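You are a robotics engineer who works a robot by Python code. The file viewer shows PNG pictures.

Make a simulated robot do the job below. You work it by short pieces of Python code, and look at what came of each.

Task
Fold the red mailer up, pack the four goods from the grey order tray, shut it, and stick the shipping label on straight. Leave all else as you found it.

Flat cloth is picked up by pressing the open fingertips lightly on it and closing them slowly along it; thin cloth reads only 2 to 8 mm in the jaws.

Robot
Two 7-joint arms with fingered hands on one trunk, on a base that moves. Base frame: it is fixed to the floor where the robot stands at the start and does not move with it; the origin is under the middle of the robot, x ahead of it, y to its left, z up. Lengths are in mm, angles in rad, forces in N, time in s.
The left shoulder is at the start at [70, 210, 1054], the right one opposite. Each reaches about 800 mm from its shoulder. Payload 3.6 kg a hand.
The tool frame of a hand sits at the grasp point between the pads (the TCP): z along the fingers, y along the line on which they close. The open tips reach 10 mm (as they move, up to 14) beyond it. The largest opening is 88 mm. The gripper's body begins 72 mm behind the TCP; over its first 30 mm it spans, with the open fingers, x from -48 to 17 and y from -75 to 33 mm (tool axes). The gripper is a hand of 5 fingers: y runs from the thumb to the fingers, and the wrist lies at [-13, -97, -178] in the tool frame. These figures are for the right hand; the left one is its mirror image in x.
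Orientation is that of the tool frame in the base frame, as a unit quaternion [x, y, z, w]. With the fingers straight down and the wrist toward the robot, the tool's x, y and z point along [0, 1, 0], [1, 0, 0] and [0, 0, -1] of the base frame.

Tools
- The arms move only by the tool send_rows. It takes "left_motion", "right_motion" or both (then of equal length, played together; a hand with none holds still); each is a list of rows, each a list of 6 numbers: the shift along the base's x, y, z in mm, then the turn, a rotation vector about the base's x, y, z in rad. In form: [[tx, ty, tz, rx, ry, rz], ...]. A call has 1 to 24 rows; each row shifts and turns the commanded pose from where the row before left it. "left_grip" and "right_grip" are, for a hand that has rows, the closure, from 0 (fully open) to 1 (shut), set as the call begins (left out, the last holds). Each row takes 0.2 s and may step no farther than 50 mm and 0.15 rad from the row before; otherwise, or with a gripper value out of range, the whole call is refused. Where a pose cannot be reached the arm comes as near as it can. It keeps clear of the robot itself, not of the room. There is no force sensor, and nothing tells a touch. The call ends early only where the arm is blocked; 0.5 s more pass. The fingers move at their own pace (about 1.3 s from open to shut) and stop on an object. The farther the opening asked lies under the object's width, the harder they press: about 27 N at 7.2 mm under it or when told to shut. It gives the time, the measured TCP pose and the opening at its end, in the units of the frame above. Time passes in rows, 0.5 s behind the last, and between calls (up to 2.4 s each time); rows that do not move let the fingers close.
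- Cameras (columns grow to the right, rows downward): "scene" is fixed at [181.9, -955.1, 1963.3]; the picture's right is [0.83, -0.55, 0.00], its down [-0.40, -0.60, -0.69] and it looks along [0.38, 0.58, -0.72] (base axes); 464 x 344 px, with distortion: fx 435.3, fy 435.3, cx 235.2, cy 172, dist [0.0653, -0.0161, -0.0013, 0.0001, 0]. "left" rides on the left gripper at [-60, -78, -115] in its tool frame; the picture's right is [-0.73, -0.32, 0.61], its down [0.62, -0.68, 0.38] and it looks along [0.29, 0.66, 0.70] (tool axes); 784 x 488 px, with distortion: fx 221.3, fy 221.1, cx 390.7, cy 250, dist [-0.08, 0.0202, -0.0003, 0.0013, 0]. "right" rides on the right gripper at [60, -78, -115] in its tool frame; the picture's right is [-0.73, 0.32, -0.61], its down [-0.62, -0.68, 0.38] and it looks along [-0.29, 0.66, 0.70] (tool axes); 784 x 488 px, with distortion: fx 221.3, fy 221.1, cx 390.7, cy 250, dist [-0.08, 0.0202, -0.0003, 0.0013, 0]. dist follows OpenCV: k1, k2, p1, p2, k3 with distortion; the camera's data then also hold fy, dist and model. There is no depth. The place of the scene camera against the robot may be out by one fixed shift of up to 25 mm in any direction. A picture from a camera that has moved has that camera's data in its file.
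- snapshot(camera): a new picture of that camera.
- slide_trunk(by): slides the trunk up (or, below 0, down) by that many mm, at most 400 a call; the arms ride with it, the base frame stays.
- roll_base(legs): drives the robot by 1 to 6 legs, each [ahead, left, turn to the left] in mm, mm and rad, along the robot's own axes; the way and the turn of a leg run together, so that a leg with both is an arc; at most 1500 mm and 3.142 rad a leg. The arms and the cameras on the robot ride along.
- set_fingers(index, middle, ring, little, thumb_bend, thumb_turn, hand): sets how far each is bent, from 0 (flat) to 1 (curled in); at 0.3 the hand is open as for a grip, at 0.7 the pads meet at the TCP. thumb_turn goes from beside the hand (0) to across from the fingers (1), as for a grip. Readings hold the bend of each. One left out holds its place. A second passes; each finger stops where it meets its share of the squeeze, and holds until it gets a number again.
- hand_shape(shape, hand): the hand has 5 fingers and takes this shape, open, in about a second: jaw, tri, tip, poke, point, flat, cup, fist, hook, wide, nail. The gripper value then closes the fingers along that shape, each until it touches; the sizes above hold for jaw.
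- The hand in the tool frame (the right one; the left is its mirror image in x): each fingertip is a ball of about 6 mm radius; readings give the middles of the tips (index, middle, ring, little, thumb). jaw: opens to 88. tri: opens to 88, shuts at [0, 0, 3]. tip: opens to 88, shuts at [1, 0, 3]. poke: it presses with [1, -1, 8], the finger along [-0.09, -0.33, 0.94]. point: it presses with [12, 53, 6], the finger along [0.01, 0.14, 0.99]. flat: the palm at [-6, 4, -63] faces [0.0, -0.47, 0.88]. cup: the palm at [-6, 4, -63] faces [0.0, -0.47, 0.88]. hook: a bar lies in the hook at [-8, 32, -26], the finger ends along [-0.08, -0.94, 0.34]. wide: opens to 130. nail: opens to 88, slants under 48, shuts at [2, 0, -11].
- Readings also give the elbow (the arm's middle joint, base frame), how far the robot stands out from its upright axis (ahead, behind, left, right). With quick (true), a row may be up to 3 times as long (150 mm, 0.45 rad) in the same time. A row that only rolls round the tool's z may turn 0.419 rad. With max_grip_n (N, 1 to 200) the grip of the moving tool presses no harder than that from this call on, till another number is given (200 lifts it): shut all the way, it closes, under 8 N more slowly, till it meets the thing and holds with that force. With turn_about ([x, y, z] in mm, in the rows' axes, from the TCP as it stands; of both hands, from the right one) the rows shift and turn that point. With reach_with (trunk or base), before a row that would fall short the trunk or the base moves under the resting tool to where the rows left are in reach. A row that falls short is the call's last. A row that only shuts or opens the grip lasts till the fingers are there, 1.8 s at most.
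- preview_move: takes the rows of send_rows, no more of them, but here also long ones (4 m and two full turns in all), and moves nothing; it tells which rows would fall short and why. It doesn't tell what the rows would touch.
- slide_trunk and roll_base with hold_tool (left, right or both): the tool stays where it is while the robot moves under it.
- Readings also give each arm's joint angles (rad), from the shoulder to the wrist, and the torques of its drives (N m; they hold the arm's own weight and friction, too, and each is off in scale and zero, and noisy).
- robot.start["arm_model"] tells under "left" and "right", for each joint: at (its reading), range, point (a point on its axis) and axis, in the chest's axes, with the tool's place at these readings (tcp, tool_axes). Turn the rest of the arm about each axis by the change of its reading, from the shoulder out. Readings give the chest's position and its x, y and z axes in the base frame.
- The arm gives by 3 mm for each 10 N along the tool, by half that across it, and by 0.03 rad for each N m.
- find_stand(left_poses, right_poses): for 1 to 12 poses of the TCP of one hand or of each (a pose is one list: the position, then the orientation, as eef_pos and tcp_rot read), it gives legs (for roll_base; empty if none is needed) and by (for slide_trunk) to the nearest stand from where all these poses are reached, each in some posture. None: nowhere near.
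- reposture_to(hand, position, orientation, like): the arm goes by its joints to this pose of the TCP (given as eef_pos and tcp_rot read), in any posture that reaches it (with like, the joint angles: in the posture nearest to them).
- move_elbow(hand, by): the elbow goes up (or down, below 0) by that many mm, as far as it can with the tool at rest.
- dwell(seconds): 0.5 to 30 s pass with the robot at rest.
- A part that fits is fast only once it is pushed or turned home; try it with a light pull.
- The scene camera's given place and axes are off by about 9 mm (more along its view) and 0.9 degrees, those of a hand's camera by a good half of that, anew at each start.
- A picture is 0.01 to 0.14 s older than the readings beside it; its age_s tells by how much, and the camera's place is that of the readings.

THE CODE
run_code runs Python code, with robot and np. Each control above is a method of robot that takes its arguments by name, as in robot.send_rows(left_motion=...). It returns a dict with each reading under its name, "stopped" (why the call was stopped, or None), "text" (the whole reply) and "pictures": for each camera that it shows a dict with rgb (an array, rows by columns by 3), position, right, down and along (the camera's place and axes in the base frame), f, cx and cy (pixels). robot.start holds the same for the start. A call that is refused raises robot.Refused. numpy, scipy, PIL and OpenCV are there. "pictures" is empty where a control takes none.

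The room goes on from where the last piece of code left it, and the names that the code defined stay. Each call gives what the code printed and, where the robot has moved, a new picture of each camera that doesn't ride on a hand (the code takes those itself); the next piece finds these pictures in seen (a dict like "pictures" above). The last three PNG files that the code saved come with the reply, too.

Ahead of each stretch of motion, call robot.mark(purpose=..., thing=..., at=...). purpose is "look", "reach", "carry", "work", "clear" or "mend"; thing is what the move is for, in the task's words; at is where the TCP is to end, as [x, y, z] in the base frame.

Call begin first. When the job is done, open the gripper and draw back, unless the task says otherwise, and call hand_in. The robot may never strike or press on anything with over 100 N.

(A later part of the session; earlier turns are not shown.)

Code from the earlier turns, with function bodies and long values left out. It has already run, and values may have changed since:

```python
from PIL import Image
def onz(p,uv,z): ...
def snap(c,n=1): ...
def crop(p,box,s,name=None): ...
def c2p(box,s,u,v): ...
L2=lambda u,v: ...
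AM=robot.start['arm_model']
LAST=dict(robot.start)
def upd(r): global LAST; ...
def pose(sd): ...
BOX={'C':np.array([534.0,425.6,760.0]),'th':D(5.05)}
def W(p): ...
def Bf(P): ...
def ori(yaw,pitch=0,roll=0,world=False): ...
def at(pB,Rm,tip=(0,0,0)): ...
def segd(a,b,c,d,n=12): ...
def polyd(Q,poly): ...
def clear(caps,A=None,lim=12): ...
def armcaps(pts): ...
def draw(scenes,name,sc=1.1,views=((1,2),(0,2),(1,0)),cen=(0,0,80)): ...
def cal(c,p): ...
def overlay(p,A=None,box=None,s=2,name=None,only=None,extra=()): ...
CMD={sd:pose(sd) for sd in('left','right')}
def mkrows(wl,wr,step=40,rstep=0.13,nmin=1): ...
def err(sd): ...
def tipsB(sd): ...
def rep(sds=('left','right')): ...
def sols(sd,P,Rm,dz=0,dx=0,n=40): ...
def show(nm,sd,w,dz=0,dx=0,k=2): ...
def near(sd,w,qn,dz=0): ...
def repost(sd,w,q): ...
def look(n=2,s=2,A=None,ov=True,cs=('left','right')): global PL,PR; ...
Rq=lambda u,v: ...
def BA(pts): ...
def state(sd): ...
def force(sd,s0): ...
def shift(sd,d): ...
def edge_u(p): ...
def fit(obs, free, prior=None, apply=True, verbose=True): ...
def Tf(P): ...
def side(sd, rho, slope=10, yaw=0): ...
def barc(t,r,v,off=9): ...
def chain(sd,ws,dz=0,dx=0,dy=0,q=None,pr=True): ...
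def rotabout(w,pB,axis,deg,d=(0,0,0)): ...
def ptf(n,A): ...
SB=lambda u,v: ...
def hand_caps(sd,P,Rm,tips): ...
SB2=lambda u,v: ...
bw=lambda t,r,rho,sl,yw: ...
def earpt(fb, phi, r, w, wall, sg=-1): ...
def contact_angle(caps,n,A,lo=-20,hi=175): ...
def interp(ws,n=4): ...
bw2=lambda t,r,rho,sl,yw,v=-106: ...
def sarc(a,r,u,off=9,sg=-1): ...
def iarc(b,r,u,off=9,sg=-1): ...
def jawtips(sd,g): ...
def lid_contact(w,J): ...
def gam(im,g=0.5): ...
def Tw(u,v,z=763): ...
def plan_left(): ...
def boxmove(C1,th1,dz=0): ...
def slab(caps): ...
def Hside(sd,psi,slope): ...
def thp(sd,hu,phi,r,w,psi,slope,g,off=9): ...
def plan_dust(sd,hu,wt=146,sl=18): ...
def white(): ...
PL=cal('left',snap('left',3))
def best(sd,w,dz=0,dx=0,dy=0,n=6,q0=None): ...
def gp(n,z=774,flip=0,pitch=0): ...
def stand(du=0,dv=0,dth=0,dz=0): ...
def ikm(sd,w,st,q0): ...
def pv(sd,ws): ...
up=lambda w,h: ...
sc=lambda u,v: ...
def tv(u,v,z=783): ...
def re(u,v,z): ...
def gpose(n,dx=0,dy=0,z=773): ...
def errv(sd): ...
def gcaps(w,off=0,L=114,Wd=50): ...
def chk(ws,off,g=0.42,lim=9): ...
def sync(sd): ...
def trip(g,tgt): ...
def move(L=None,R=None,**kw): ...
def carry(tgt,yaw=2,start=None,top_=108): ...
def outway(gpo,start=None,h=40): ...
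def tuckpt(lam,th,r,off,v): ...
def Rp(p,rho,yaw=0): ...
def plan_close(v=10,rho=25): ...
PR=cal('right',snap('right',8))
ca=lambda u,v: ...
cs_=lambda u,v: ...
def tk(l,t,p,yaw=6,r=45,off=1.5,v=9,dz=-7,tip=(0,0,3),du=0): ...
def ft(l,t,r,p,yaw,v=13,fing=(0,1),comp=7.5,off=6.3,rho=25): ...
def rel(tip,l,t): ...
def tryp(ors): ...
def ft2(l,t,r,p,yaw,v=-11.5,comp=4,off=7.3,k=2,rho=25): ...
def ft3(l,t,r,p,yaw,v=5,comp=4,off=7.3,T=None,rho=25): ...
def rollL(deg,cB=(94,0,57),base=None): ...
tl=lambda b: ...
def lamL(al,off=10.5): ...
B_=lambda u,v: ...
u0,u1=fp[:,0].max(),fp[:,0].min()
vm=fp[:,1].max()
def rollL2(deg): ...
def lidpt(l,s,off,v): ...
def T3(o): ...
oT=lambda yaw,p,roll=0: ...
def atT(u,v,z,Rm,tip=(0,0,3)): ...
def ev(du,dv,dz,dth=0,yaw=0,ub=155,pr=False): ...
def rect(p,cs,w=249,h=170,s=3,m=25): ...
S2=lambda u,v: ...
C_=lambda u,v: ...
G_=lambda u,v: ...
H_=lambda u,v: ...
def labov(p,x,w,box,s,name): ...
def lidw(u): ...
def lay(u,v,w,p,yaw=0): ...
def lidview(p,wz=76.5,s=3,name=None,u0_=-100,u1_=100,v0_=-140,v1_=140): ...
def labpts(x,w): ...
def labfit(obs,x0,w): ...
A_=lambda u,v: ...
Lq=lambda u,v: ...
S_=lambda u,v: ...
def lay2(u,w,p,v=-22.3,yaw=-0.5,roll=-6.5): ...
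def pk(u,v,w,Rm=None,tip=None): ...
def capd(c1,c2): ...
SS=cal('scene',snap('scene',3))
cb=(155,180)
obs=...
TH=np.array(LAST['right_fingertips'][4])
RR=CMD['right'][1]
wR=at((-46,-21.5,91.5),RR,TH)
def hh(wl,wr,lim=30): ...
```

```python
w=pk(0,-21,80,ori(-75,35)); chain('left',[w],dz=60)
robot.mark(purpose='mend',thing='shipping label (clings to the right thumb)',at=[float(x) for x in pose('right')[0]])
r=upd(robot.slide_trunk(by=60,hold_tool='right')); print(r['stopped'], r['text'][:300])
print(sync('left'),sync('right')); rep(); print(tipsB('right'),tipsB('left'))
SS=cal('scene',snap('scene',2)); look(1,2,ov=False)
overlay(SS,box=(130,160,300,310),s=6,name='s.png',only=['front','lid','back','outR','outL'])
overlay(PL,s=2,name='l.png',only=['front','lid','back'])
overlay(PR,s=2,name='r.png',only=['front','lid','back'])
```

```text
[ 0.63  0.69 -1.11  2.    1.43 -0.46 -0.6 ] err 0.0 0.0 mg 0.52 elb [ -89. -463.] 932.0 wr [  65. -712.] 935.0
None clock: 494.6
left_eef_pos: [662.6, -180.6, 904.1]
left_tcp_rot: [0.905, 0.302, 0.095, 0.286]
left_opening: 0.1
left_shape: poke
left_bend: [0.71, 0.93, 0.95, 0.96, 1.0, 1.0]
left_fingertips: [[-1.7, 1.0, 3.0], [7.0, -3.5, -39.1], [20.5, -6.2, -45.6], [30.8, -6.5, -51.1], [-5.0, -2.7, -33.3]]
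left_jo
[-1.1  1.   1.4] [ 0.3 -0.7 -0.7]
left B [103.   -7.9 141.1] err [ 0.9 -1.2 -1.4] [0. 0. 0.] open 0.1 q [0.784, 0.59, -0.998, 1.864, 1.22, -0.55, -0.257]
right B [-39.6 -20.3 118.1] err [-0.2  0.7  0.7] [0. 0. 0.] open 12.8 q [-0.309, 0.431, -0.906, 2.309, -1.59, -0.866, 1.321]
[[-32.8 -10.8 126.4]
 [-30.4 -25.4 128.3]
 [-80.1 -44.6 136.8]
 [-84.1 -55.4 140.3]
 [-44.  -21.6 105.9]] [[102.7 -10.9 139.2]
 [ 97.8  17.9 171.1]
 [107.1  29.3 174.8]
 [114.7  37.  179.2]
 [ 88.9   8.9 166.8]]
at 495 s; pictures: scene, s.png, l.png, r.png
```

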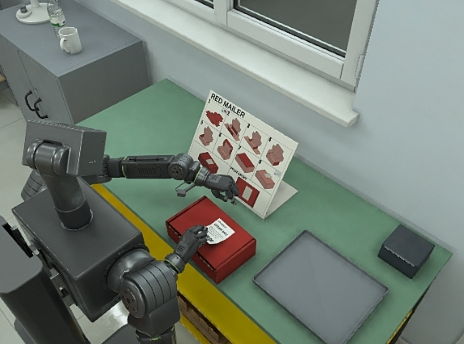

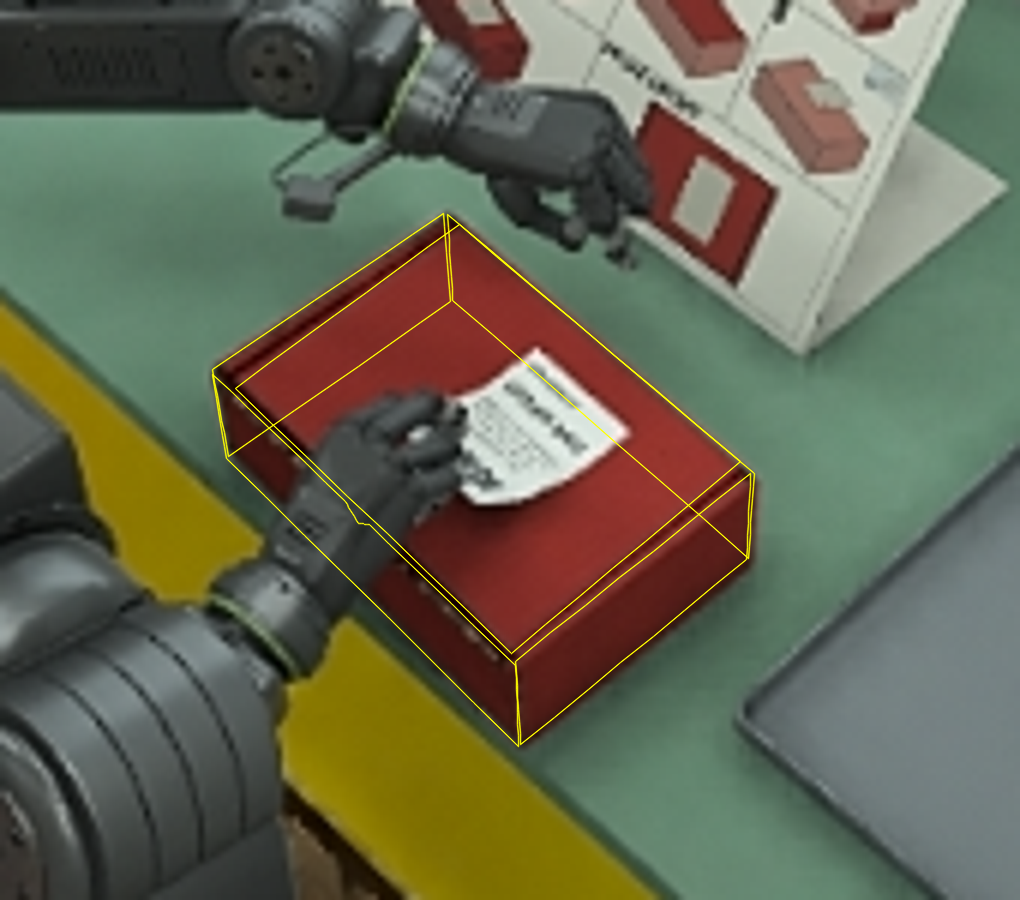

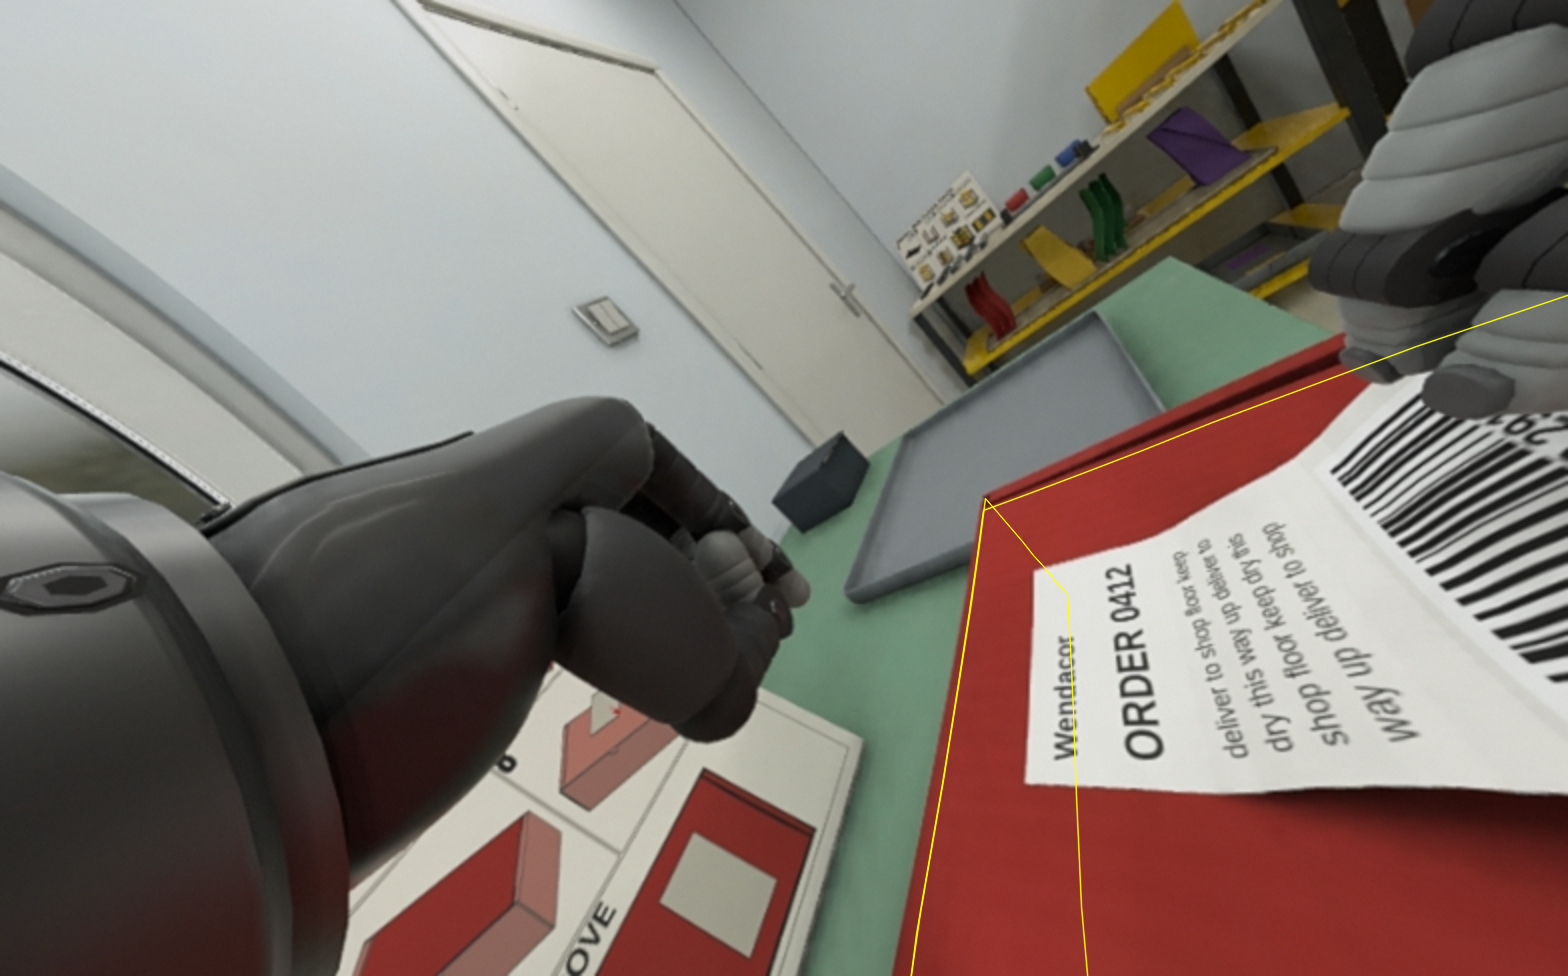

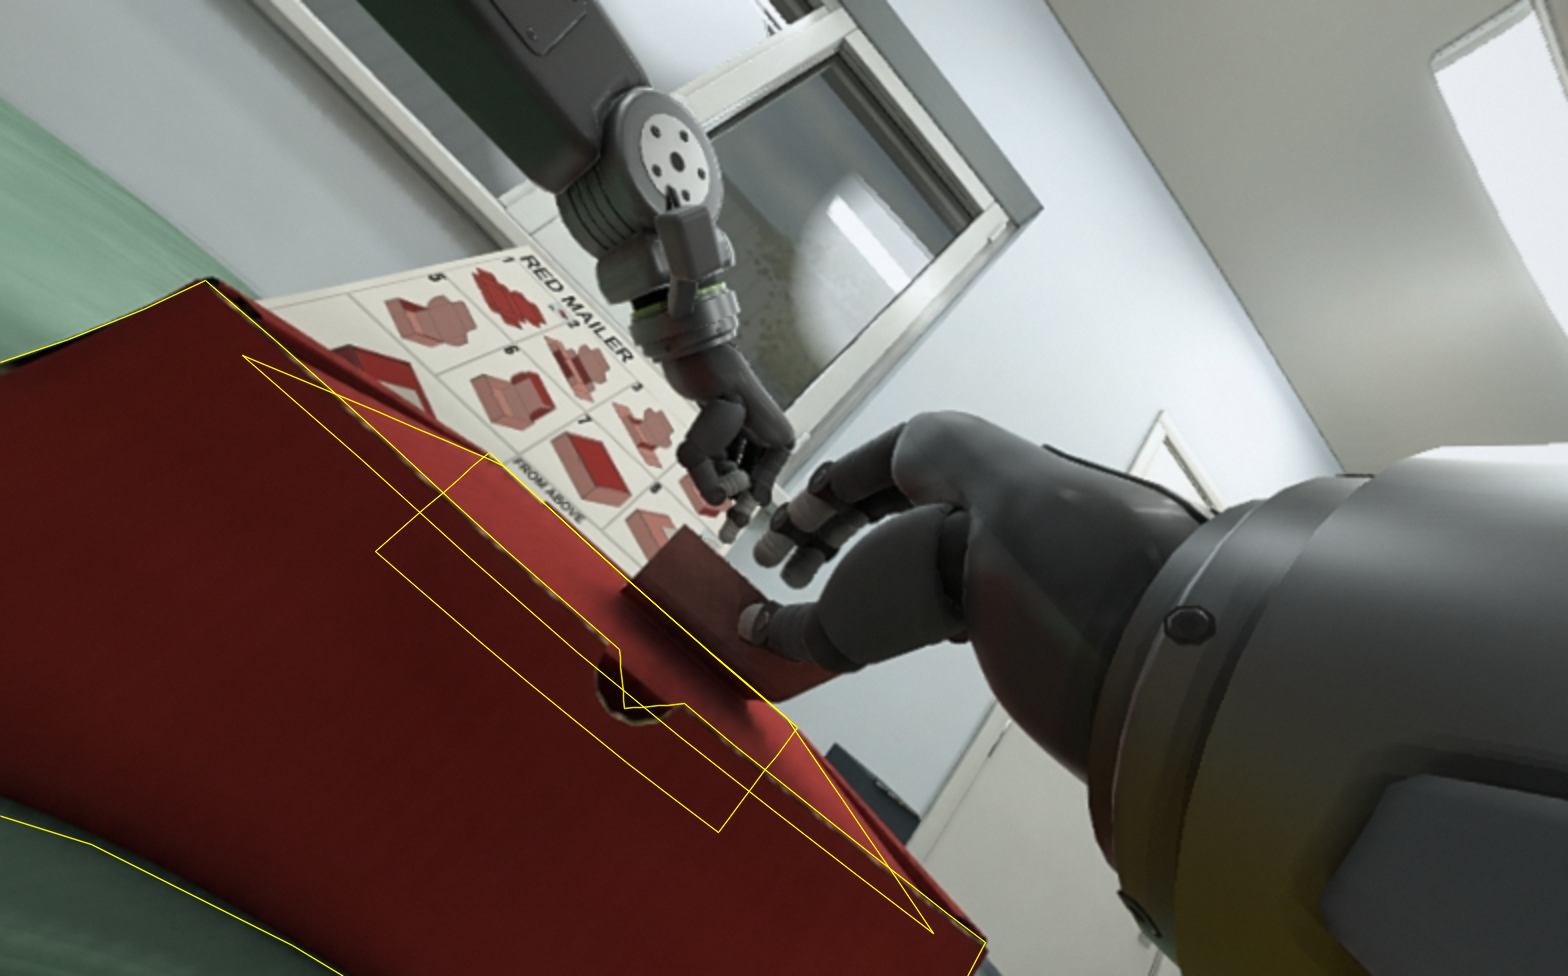

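```python
look(2,2,ov=False,cs=())
a=lidview(PL,75.5,4); b=lidview(SS,75.5,4)
Image.fromarray(a).save('a.png'); Image.fromarray(b).save('b.png'); crop(PR,(300,240,440,360),8,'c.png')
for px in[(1026,783),(1034,570),(1240,793),(1150,538)]:
    print(Bf(onz(PL,L2(*px),763+75.8)).round(1))
```

```text
[[60.1 16.5 75.8]]
[[ 59.2 -61.3  75.8]]
[[18.4 17.5 75.8]]
[[ 21.1 -59.   75.8]]
at 495 s; pictures: a.png, b.png, c.png
```

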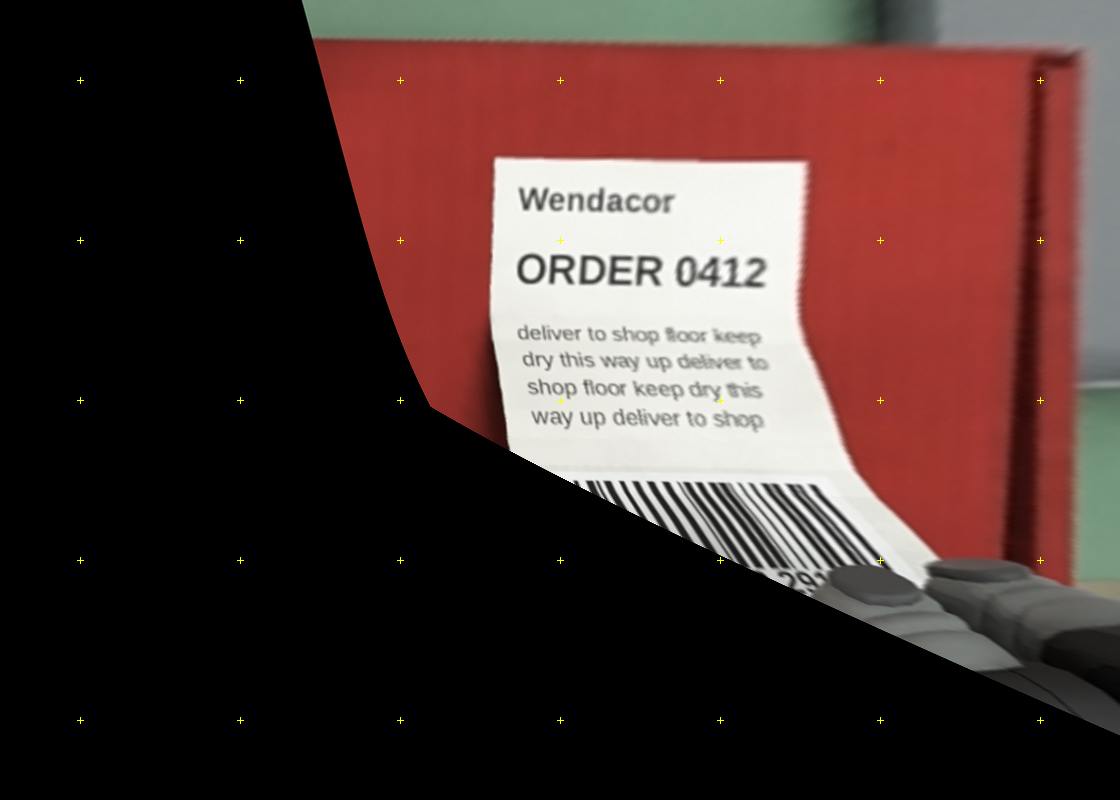

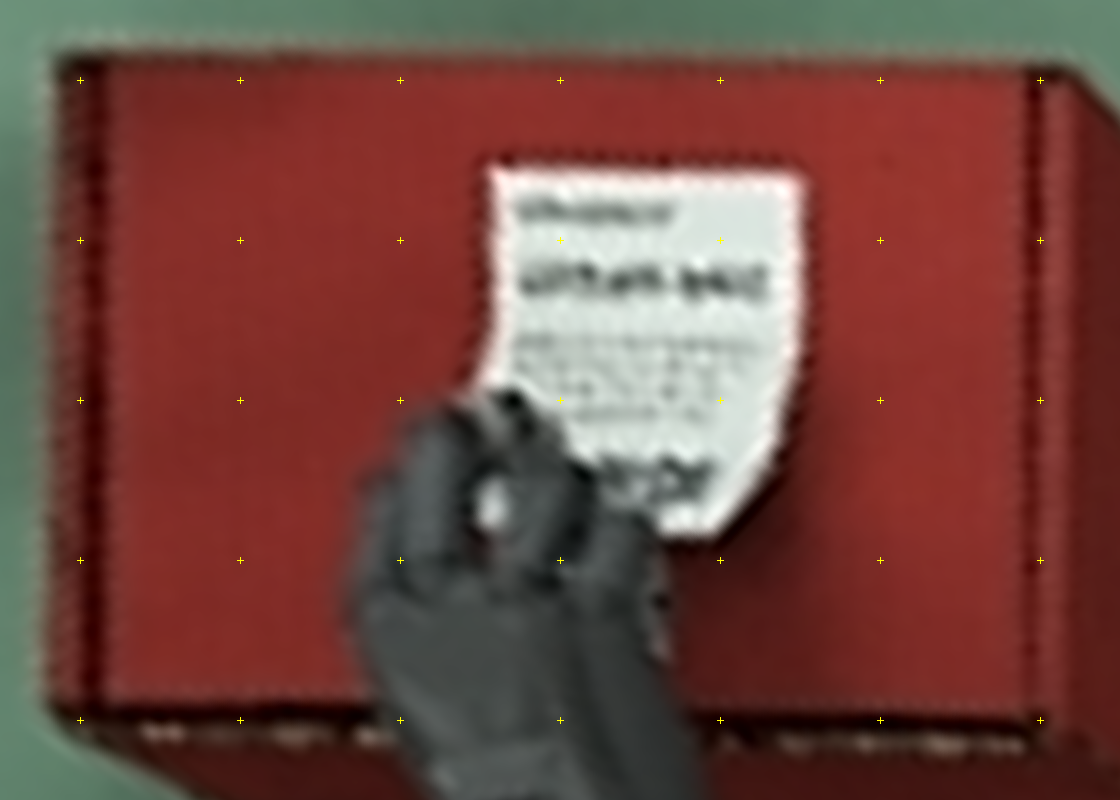

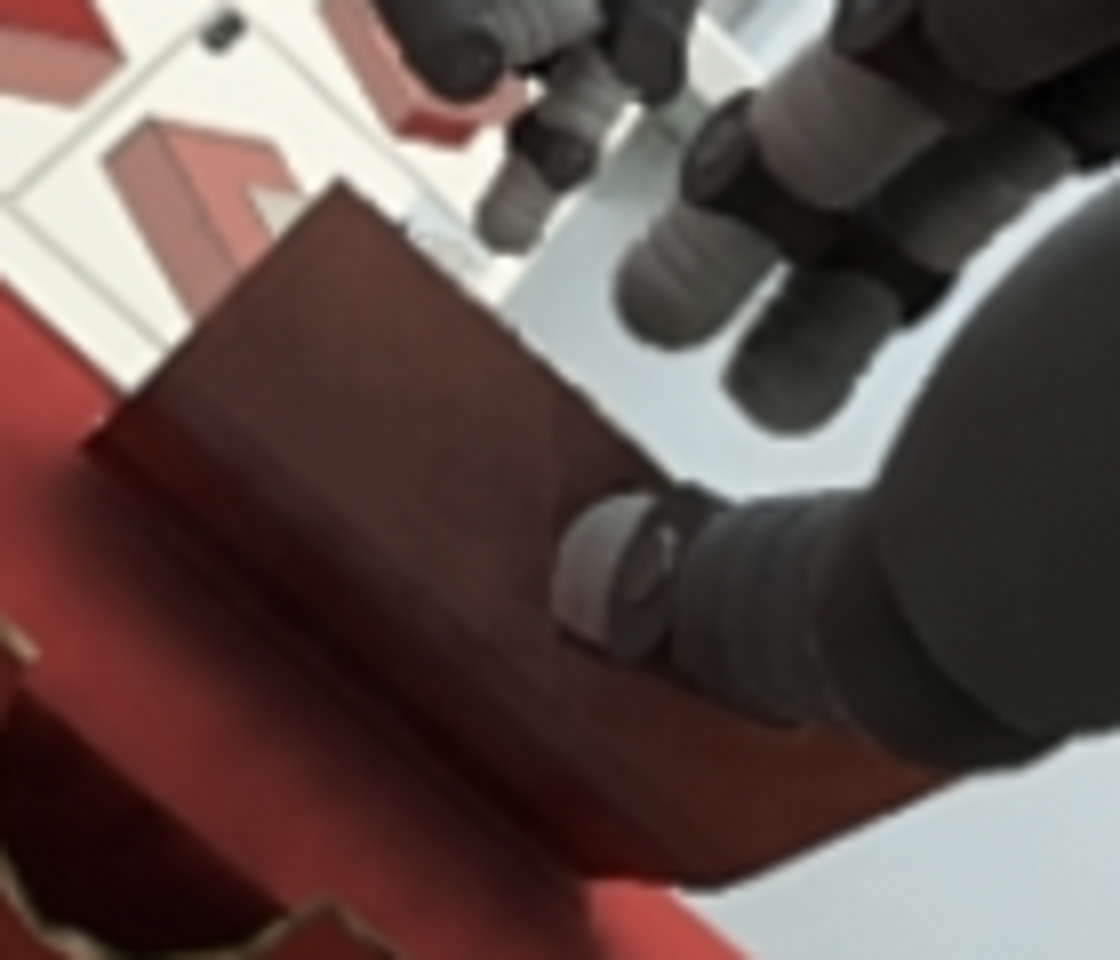

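```python
TH=np.array(LAST['right_fingertips'][4]); RR=CMD['right'][1]; RLp=ori(-75,35); print(TH)
thb=lambda u,v,w,Rm=None: at((u,v,w),RR if Rm is None else Rm,TH)
wl=[pk(45,-18,112,ori(-71,35)),pk(8,-21,96),pk(2,-21,86)]
wr=[thb(-45.3,-21.5,100),thb(-45.6,-21.5,95),thb(-45.3,-21.5,92.5)]
for a,b in zip(wl,wr): print(hh(a,b,20))
robot.mark(purpose='mend',thing='shipping label (hold it down to free the thumb)',at=[float(x) for x in wl[-1][0]])
r=move(L=wl,R=wr,step=25)
sL=state('left'); sR=state('right')
print(tipsB('right'),tipsB('left'),errv('left'),errv('right'))
SS=cal('scene',snap('scene',2)); look(1,2,ov=False)
overlay(SS,box=(130,160,300,310),s=6,name='s.png',only=['front','lid','back','outR','outL'])
overlay(PL,s=2,name='l.png',only=[])
crop(PR,(280,220,440,380),7,'r.png')
```

```text
[  0.5 -12.9   1.8]
{}
{}
{('t4', 't0'): 17}
left B [  3.3 -21.1  88.1] err [ 0.3 -3.   0.2] [ 0.1 -0.3 -0.1] open 0.1 q [0.641, 0.681, -1.101, 2.005, 1.401, -0.48, -0.564]
right B [-41.6 -19.1 106. ] err [-0.6  1.   1.3] [0. 0. 0.] open 12.9 q [-0.309, 0.433, -0.915, 2.271, -1.628, -0.874, 1.374]
[[-34.7  -9.7 114.3]
 [-32.3 -24.2 116.2]
 [-82.  -43.4 124.7]
 [-86.  -54.3 128.2]
 [-45.9 -20.5  93.8]] [[  2.3 -23.9  86.2]
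 [  3.4   5.1 118.2]
 [ 14.9  14.3 122. ]
 [ 23.9  20.3 126.4]
 [ -7.2  -1.8 113.8]] [ 0.8   -2.856  0.216] [-0.755  0.917  1.279]
at 498 s; pictures: scene, s.png, l.png, r.png
```

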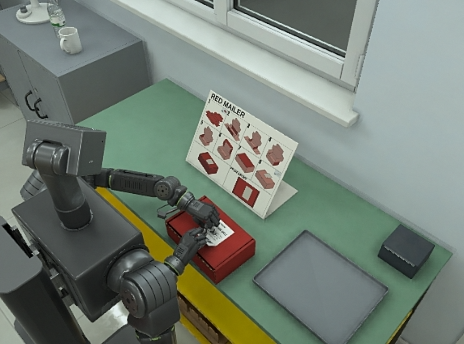

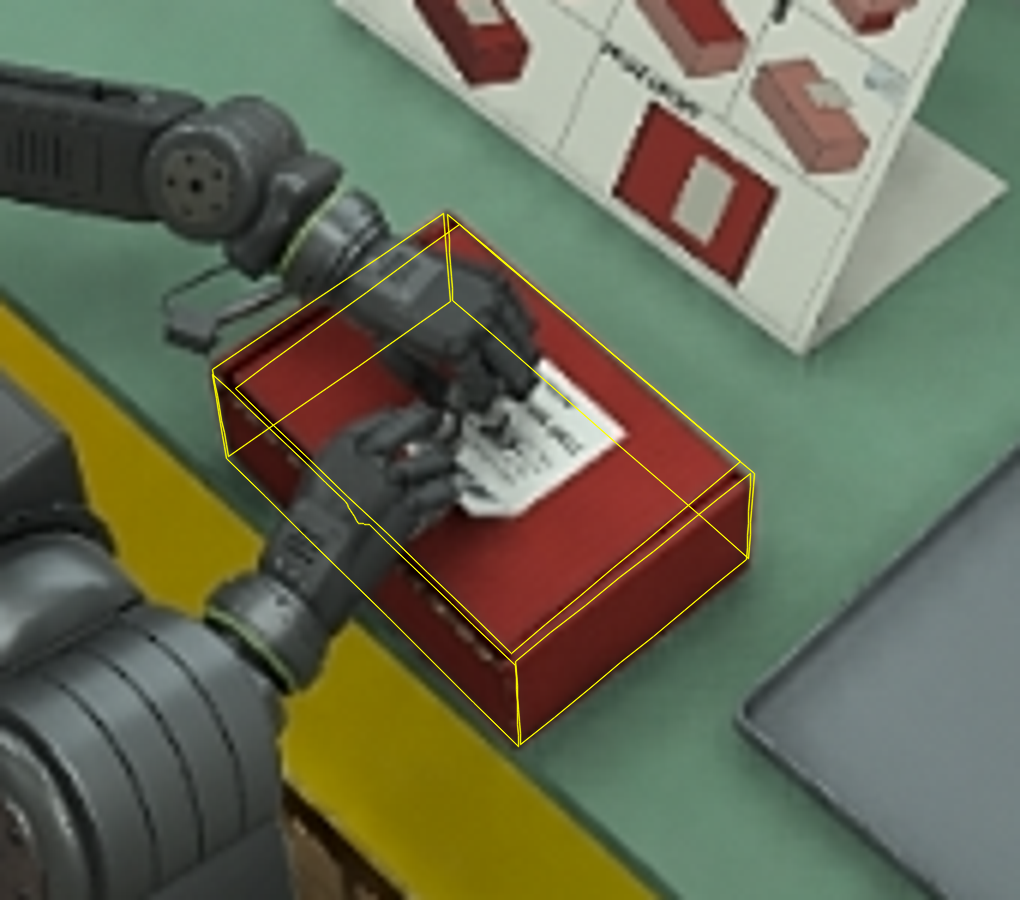

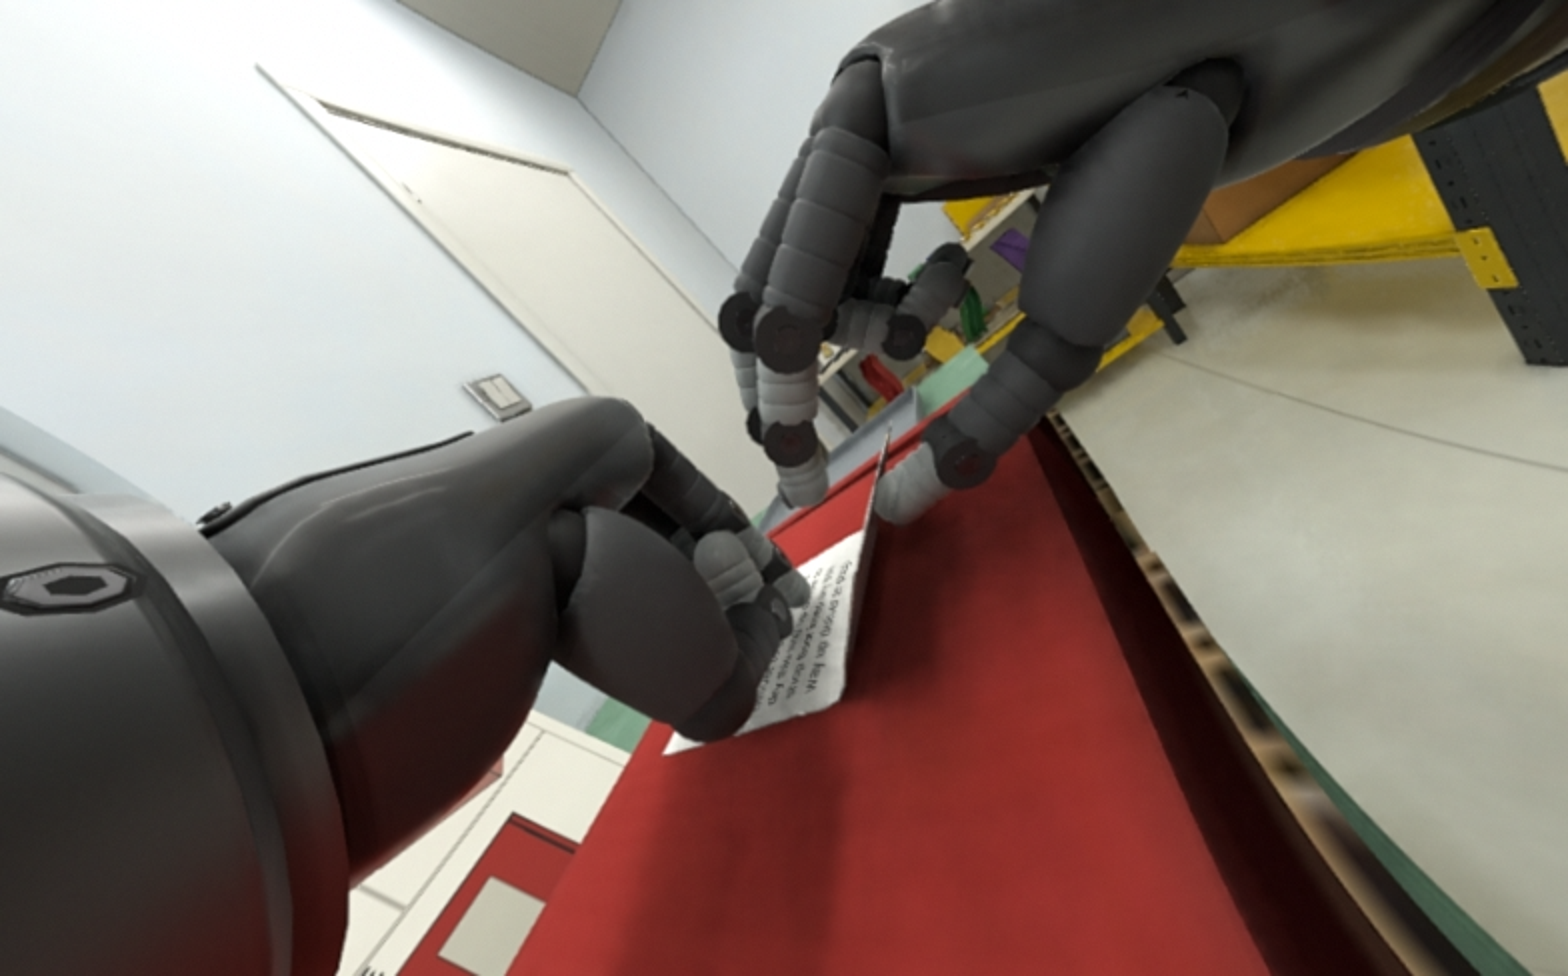

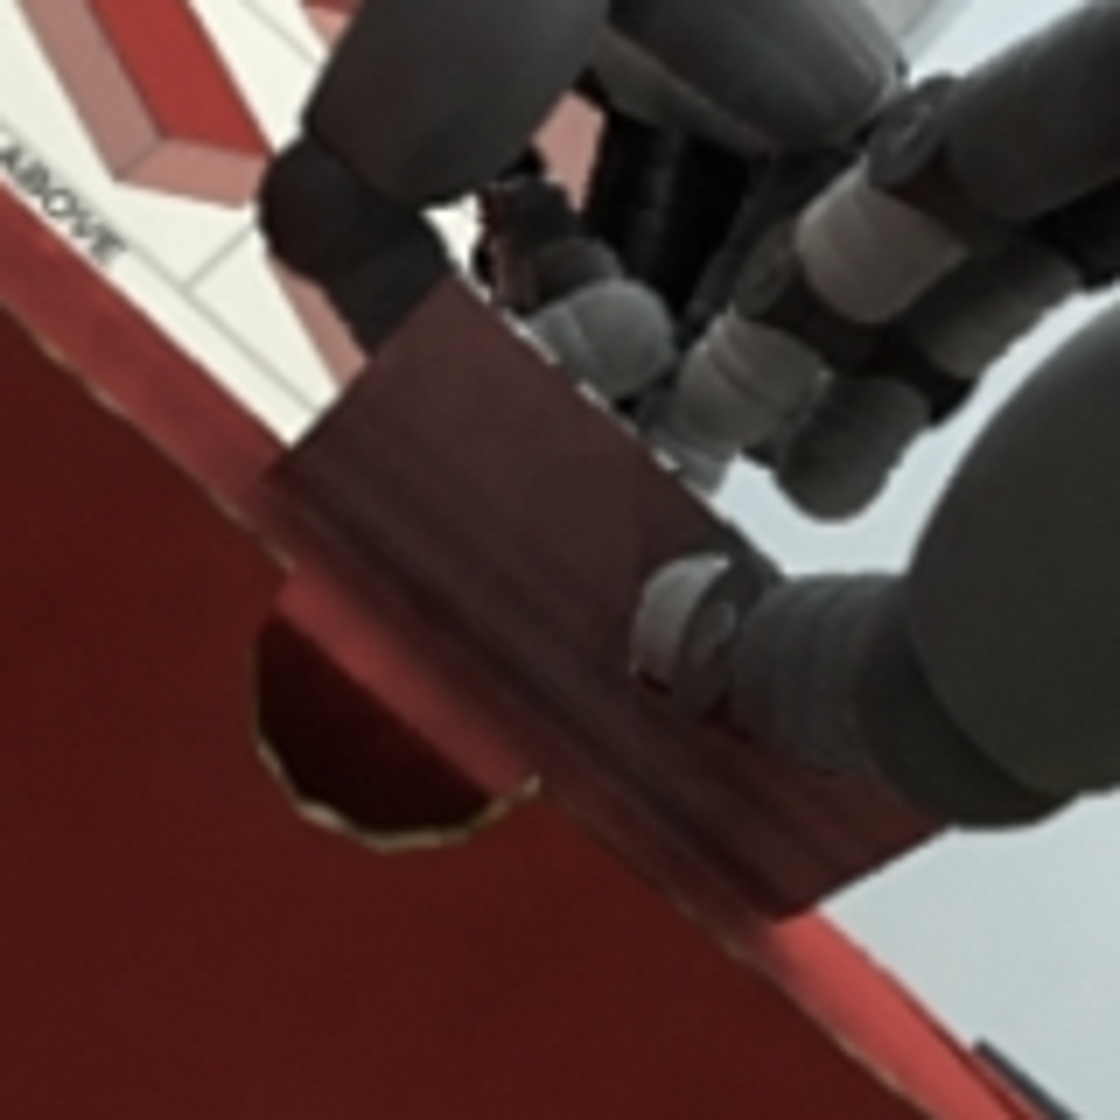

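```python
crop(PL,(370,190,510,370),6,'a.png')
robot.mark(purpose='mend',thing='shipping label (hold it down to free the thumb)',at=[float(x) for x in pk(-2,-19,76)[0]])
r=move(L=[pk(-1,-19,81),pk(-2,-19,76)],step=3,quiet=True)
print(force('left',sL),force('right',sR)); print(tipsB('left')[0],tipsB('right')[4],errv('left'),LAST['left_fingertips'][0],LAST['left_bend'])
look(1,2,ov=False,cs=()); crop(PL,(370,190,510,370),6,'b.png'); overlay(PR,s=2,name='r.png',only=['front'])
```

```text
(array([-1.1,  2.4,  8.2]), array([-4.1,  4.2, -7.6])) (array([ 1.8,  0.3, -1. ]), array([ 0.6, -0.6, -0.7]))
[ -0.1 -20.6  80.2] [-45.8 -21.   92.6] [-0.016  0.26   2.116] [-0.4, 4.0, 2.6] [0.7, 0.93, 0.95, 0.96, 1.0, 1.0]
at 500 s; pictures: scene, a.png, b.png, r.png
```

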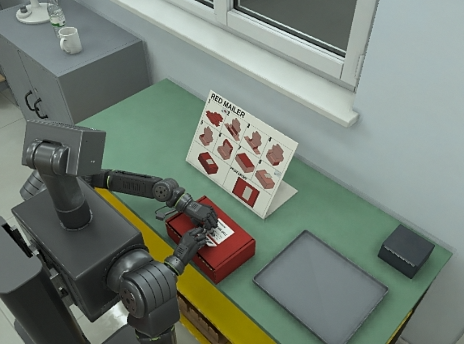

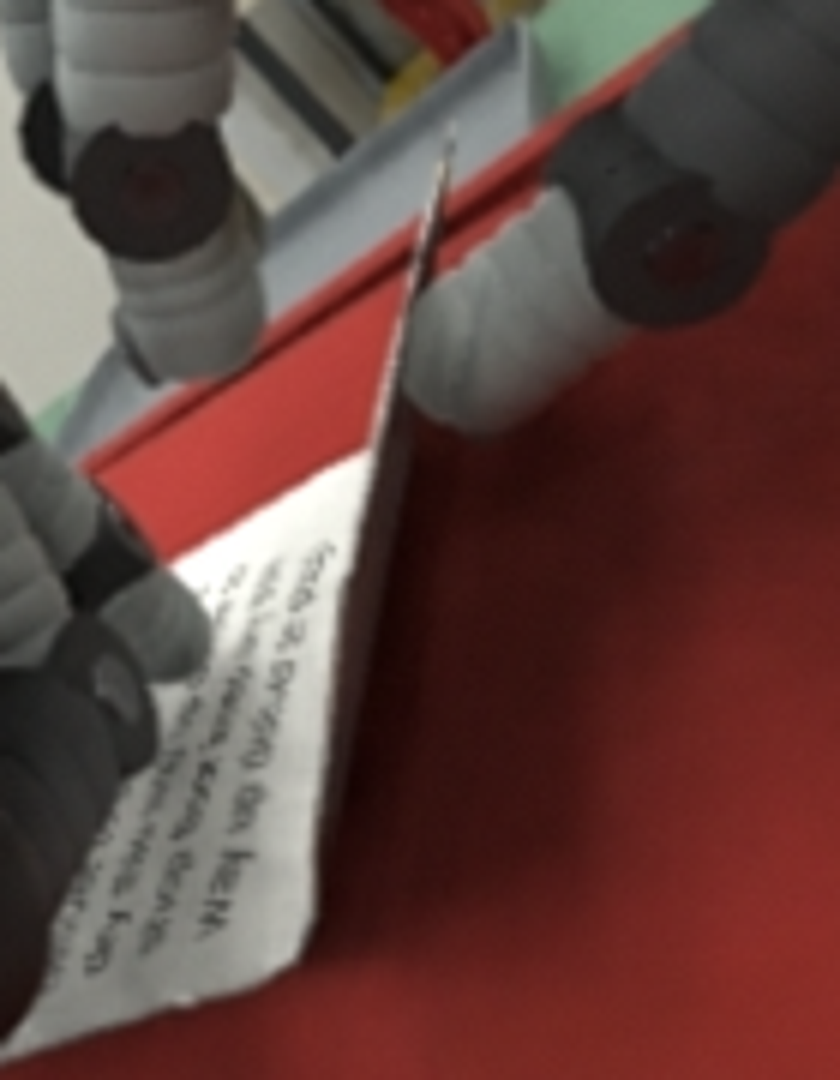

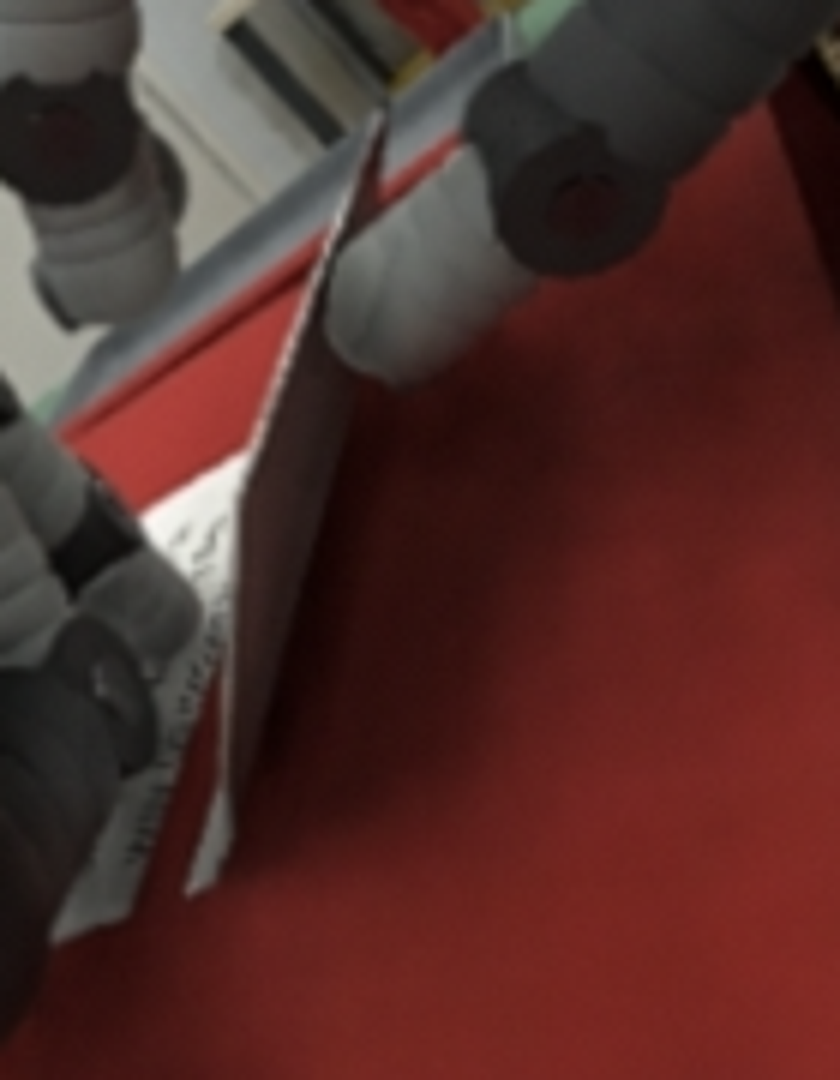

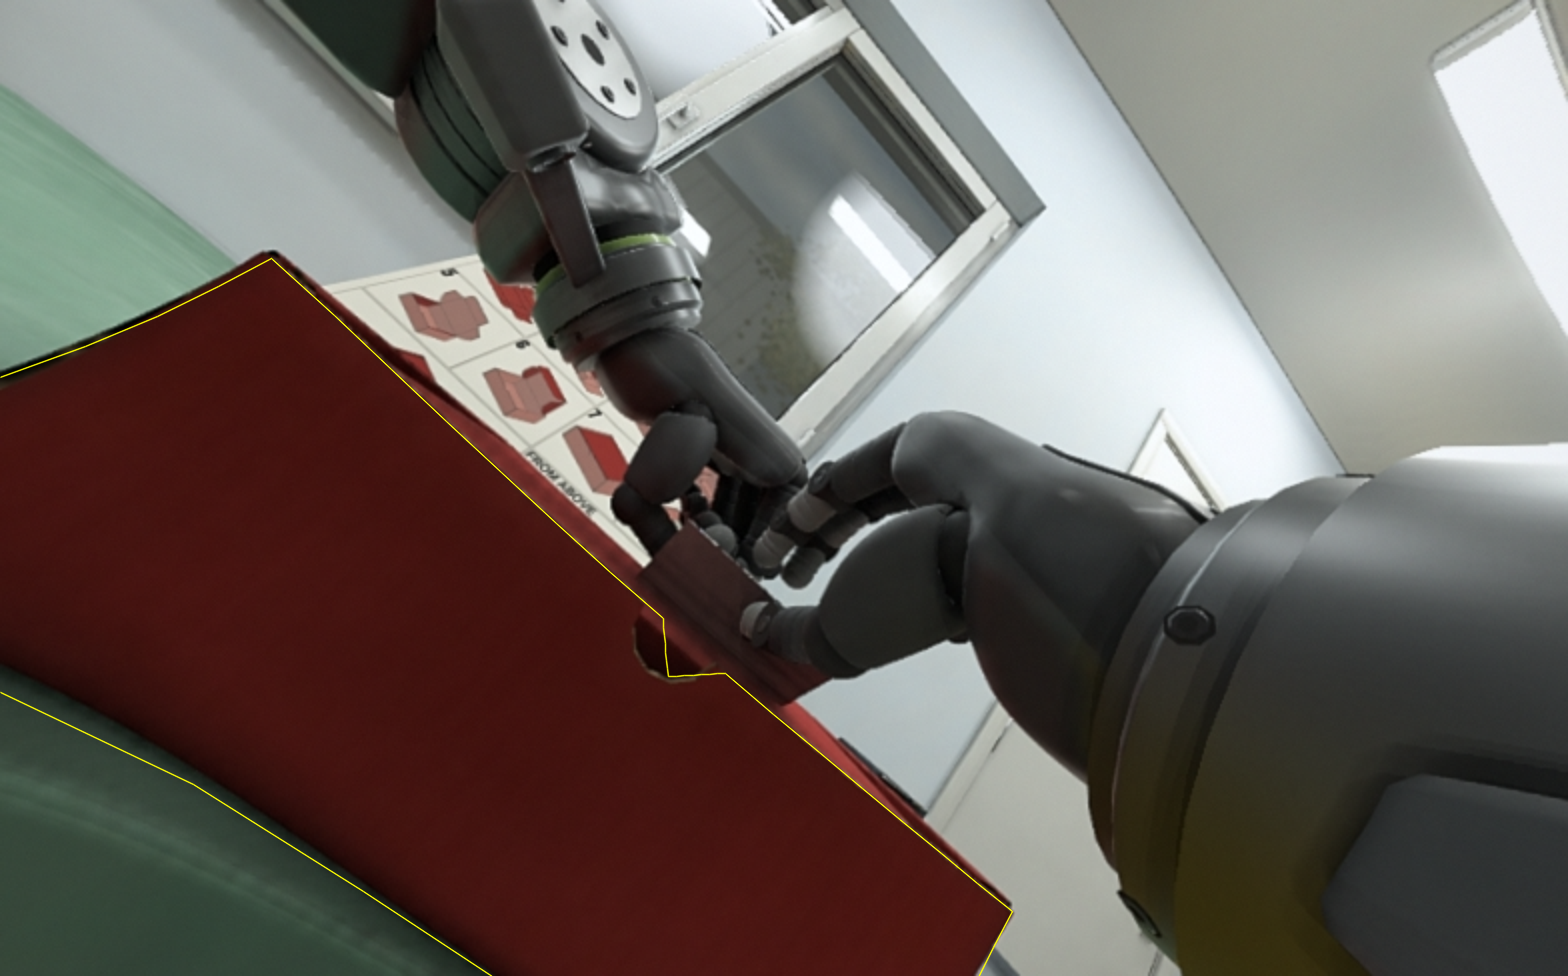

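```python
sR=state('right')
robot.mark(purpose='mend',thing='shipping label (draw the thumb out from under it)',at=[float(x) for x in thb(-66,-21.5,96)[0]])
r=move(L=[pk(-2,-19,72.5),pk(-2,-19,72.5),pk(-2,-19,72.5)],R=[thb(-45.5,-21.5,92.5),thb(-49,-21.5,93),thb(-53,-21.5,93.5)],step=4.5,quiet=True)
print(force('left',sL),force('right',sR)); print(tipsB('left')[0],tipsB('right')[4],errv('left'),errv('right'),LAST['left_fingertips'][0],LAST['right_fingertips'][4])
look(1,2,ov=False,cs=()); crop(PL,(370,190,510,370),6,'b.png'); overlay(PR,s=2,name='r.png',only=['front'])
```

```text
(array([ 0.4, -0.6, 13.4]), array([-3.2,  3.5, -7.9])) (array([-2.7, -0.9,  1.4]), array([-7.6,  1.1,  0.2]))
[ -0.6 -19.2  79.4] [-53.3 -20.7  94.4] [1.484 0.56  6.716] [-1.169  0.938  1.079] [-2.0, 1.5, 3.1] [0.1, -12.8, 2.5]
at 501 s; pictures: scene, b.png, r.png
```

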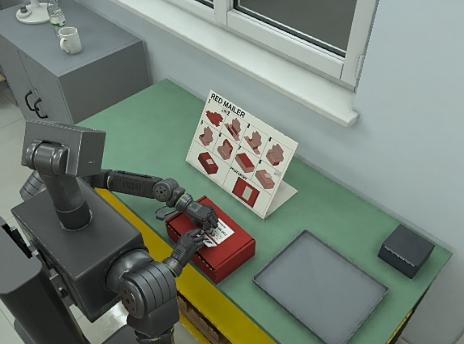

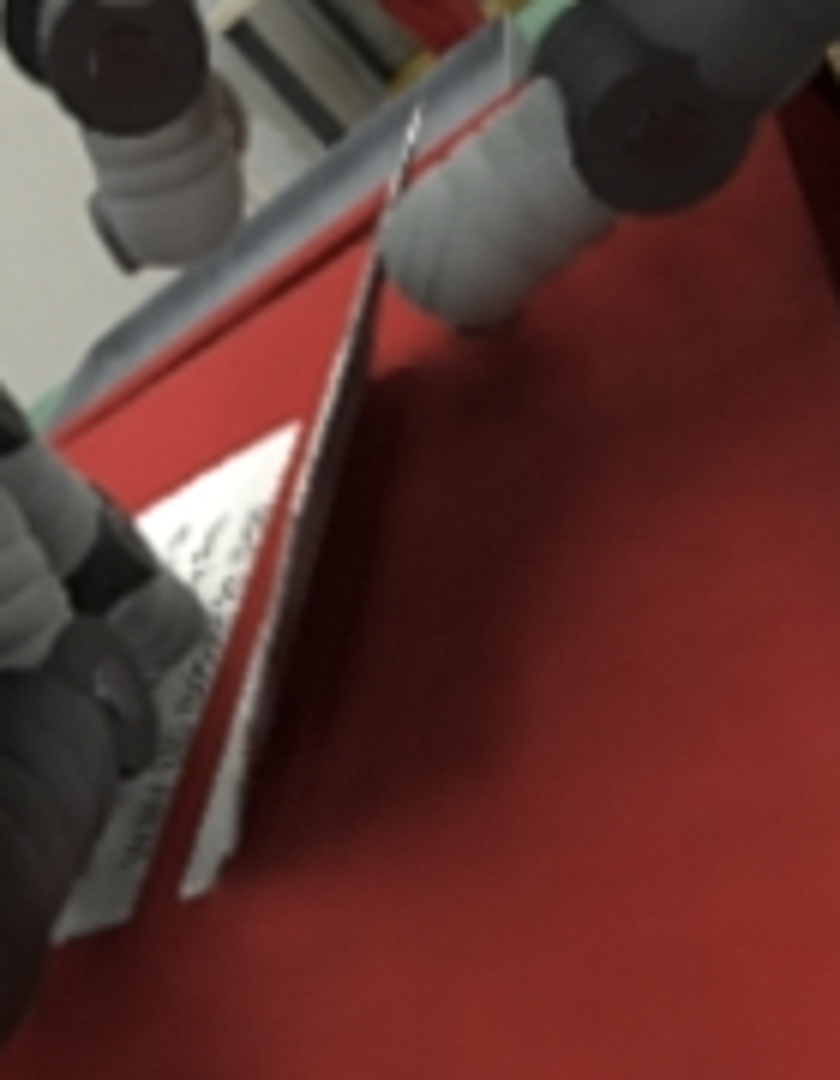

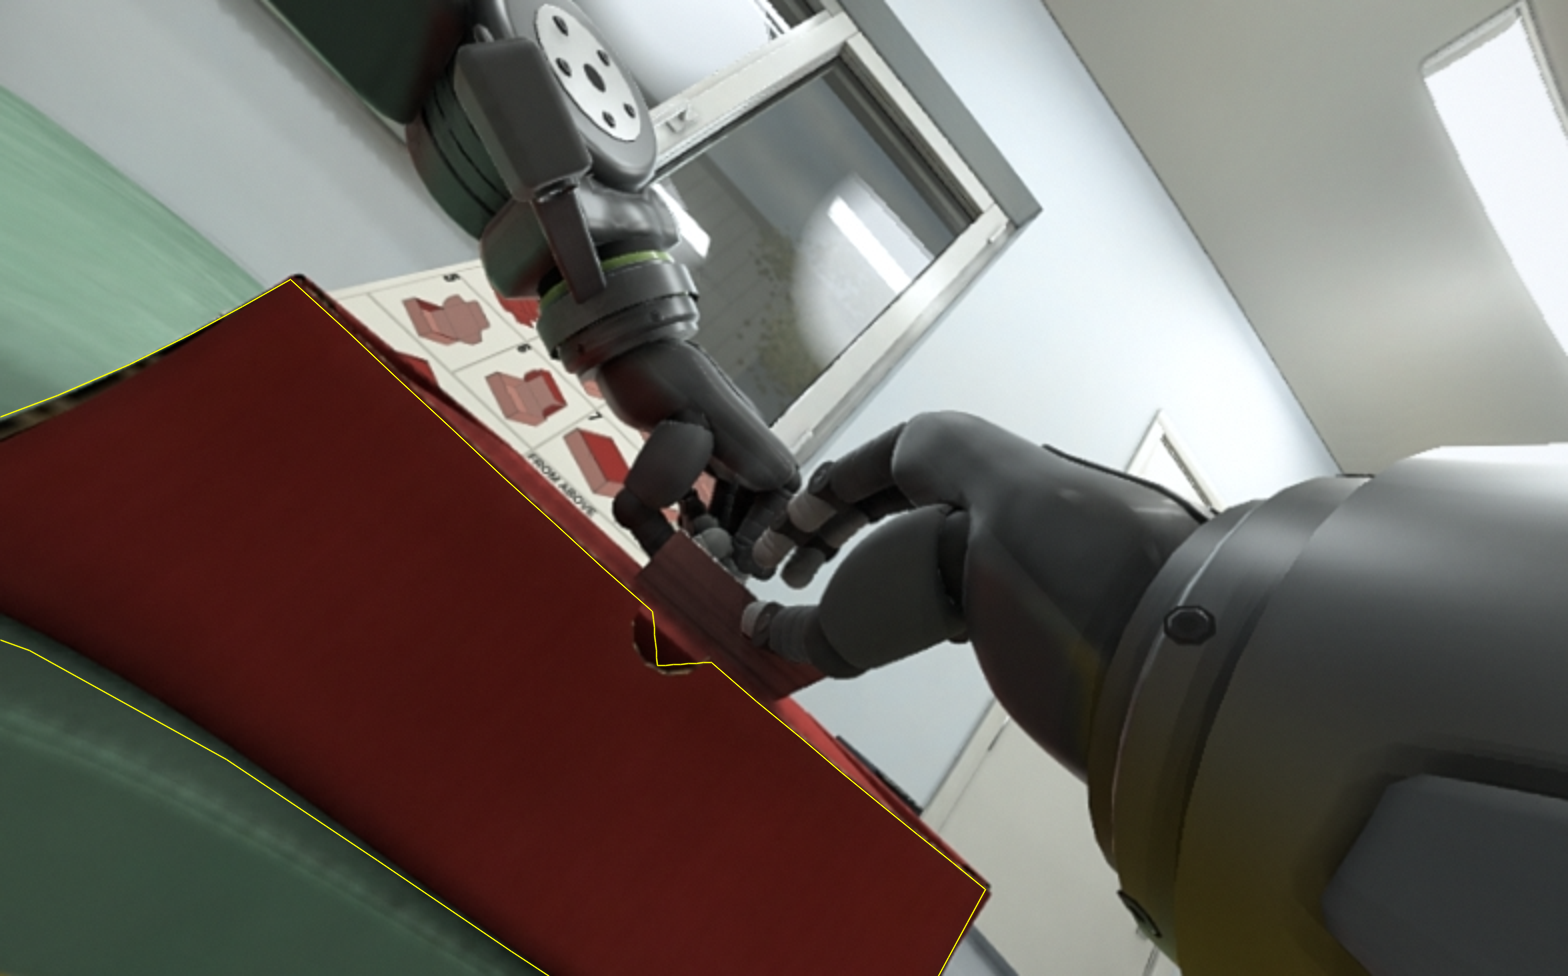

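```python
r=move(R=[thb(-62,-21.5,95),thb(-70,-21.5,97)],step=4.5,quiet=True)
print(force('left',sL),force('right',sR)); print(tipsB('left')[0],tipsB('right')[4],errv('left'),errv('right'),LAST['left_fingertips'][0],LAST['right_fingertips'][4])
look(1,2,ov=False,cs=()); overlay(PL,s=2,name='l.png',only=['front','lid']); overlay(PR,s=2,name='r.png',only=['front'])
```

```text
(array([ 0.7, -0.4, 13.4]), array([-3.2,  3.5, -7.9])) (array([3.3, 1.2, 0.8]), array([-23.8,  -0.2,   4.8]))
[ -0.6 -19.2  79.5] [-68.8 -21.8  98.7] [1.484 0.56  6.816] [0.479 0.155 1.879] [-2.0, 1.5, 3.1] [0.1, -12.8, 2.5]
at 503 s; pictures: scene, l.png, r.png
```

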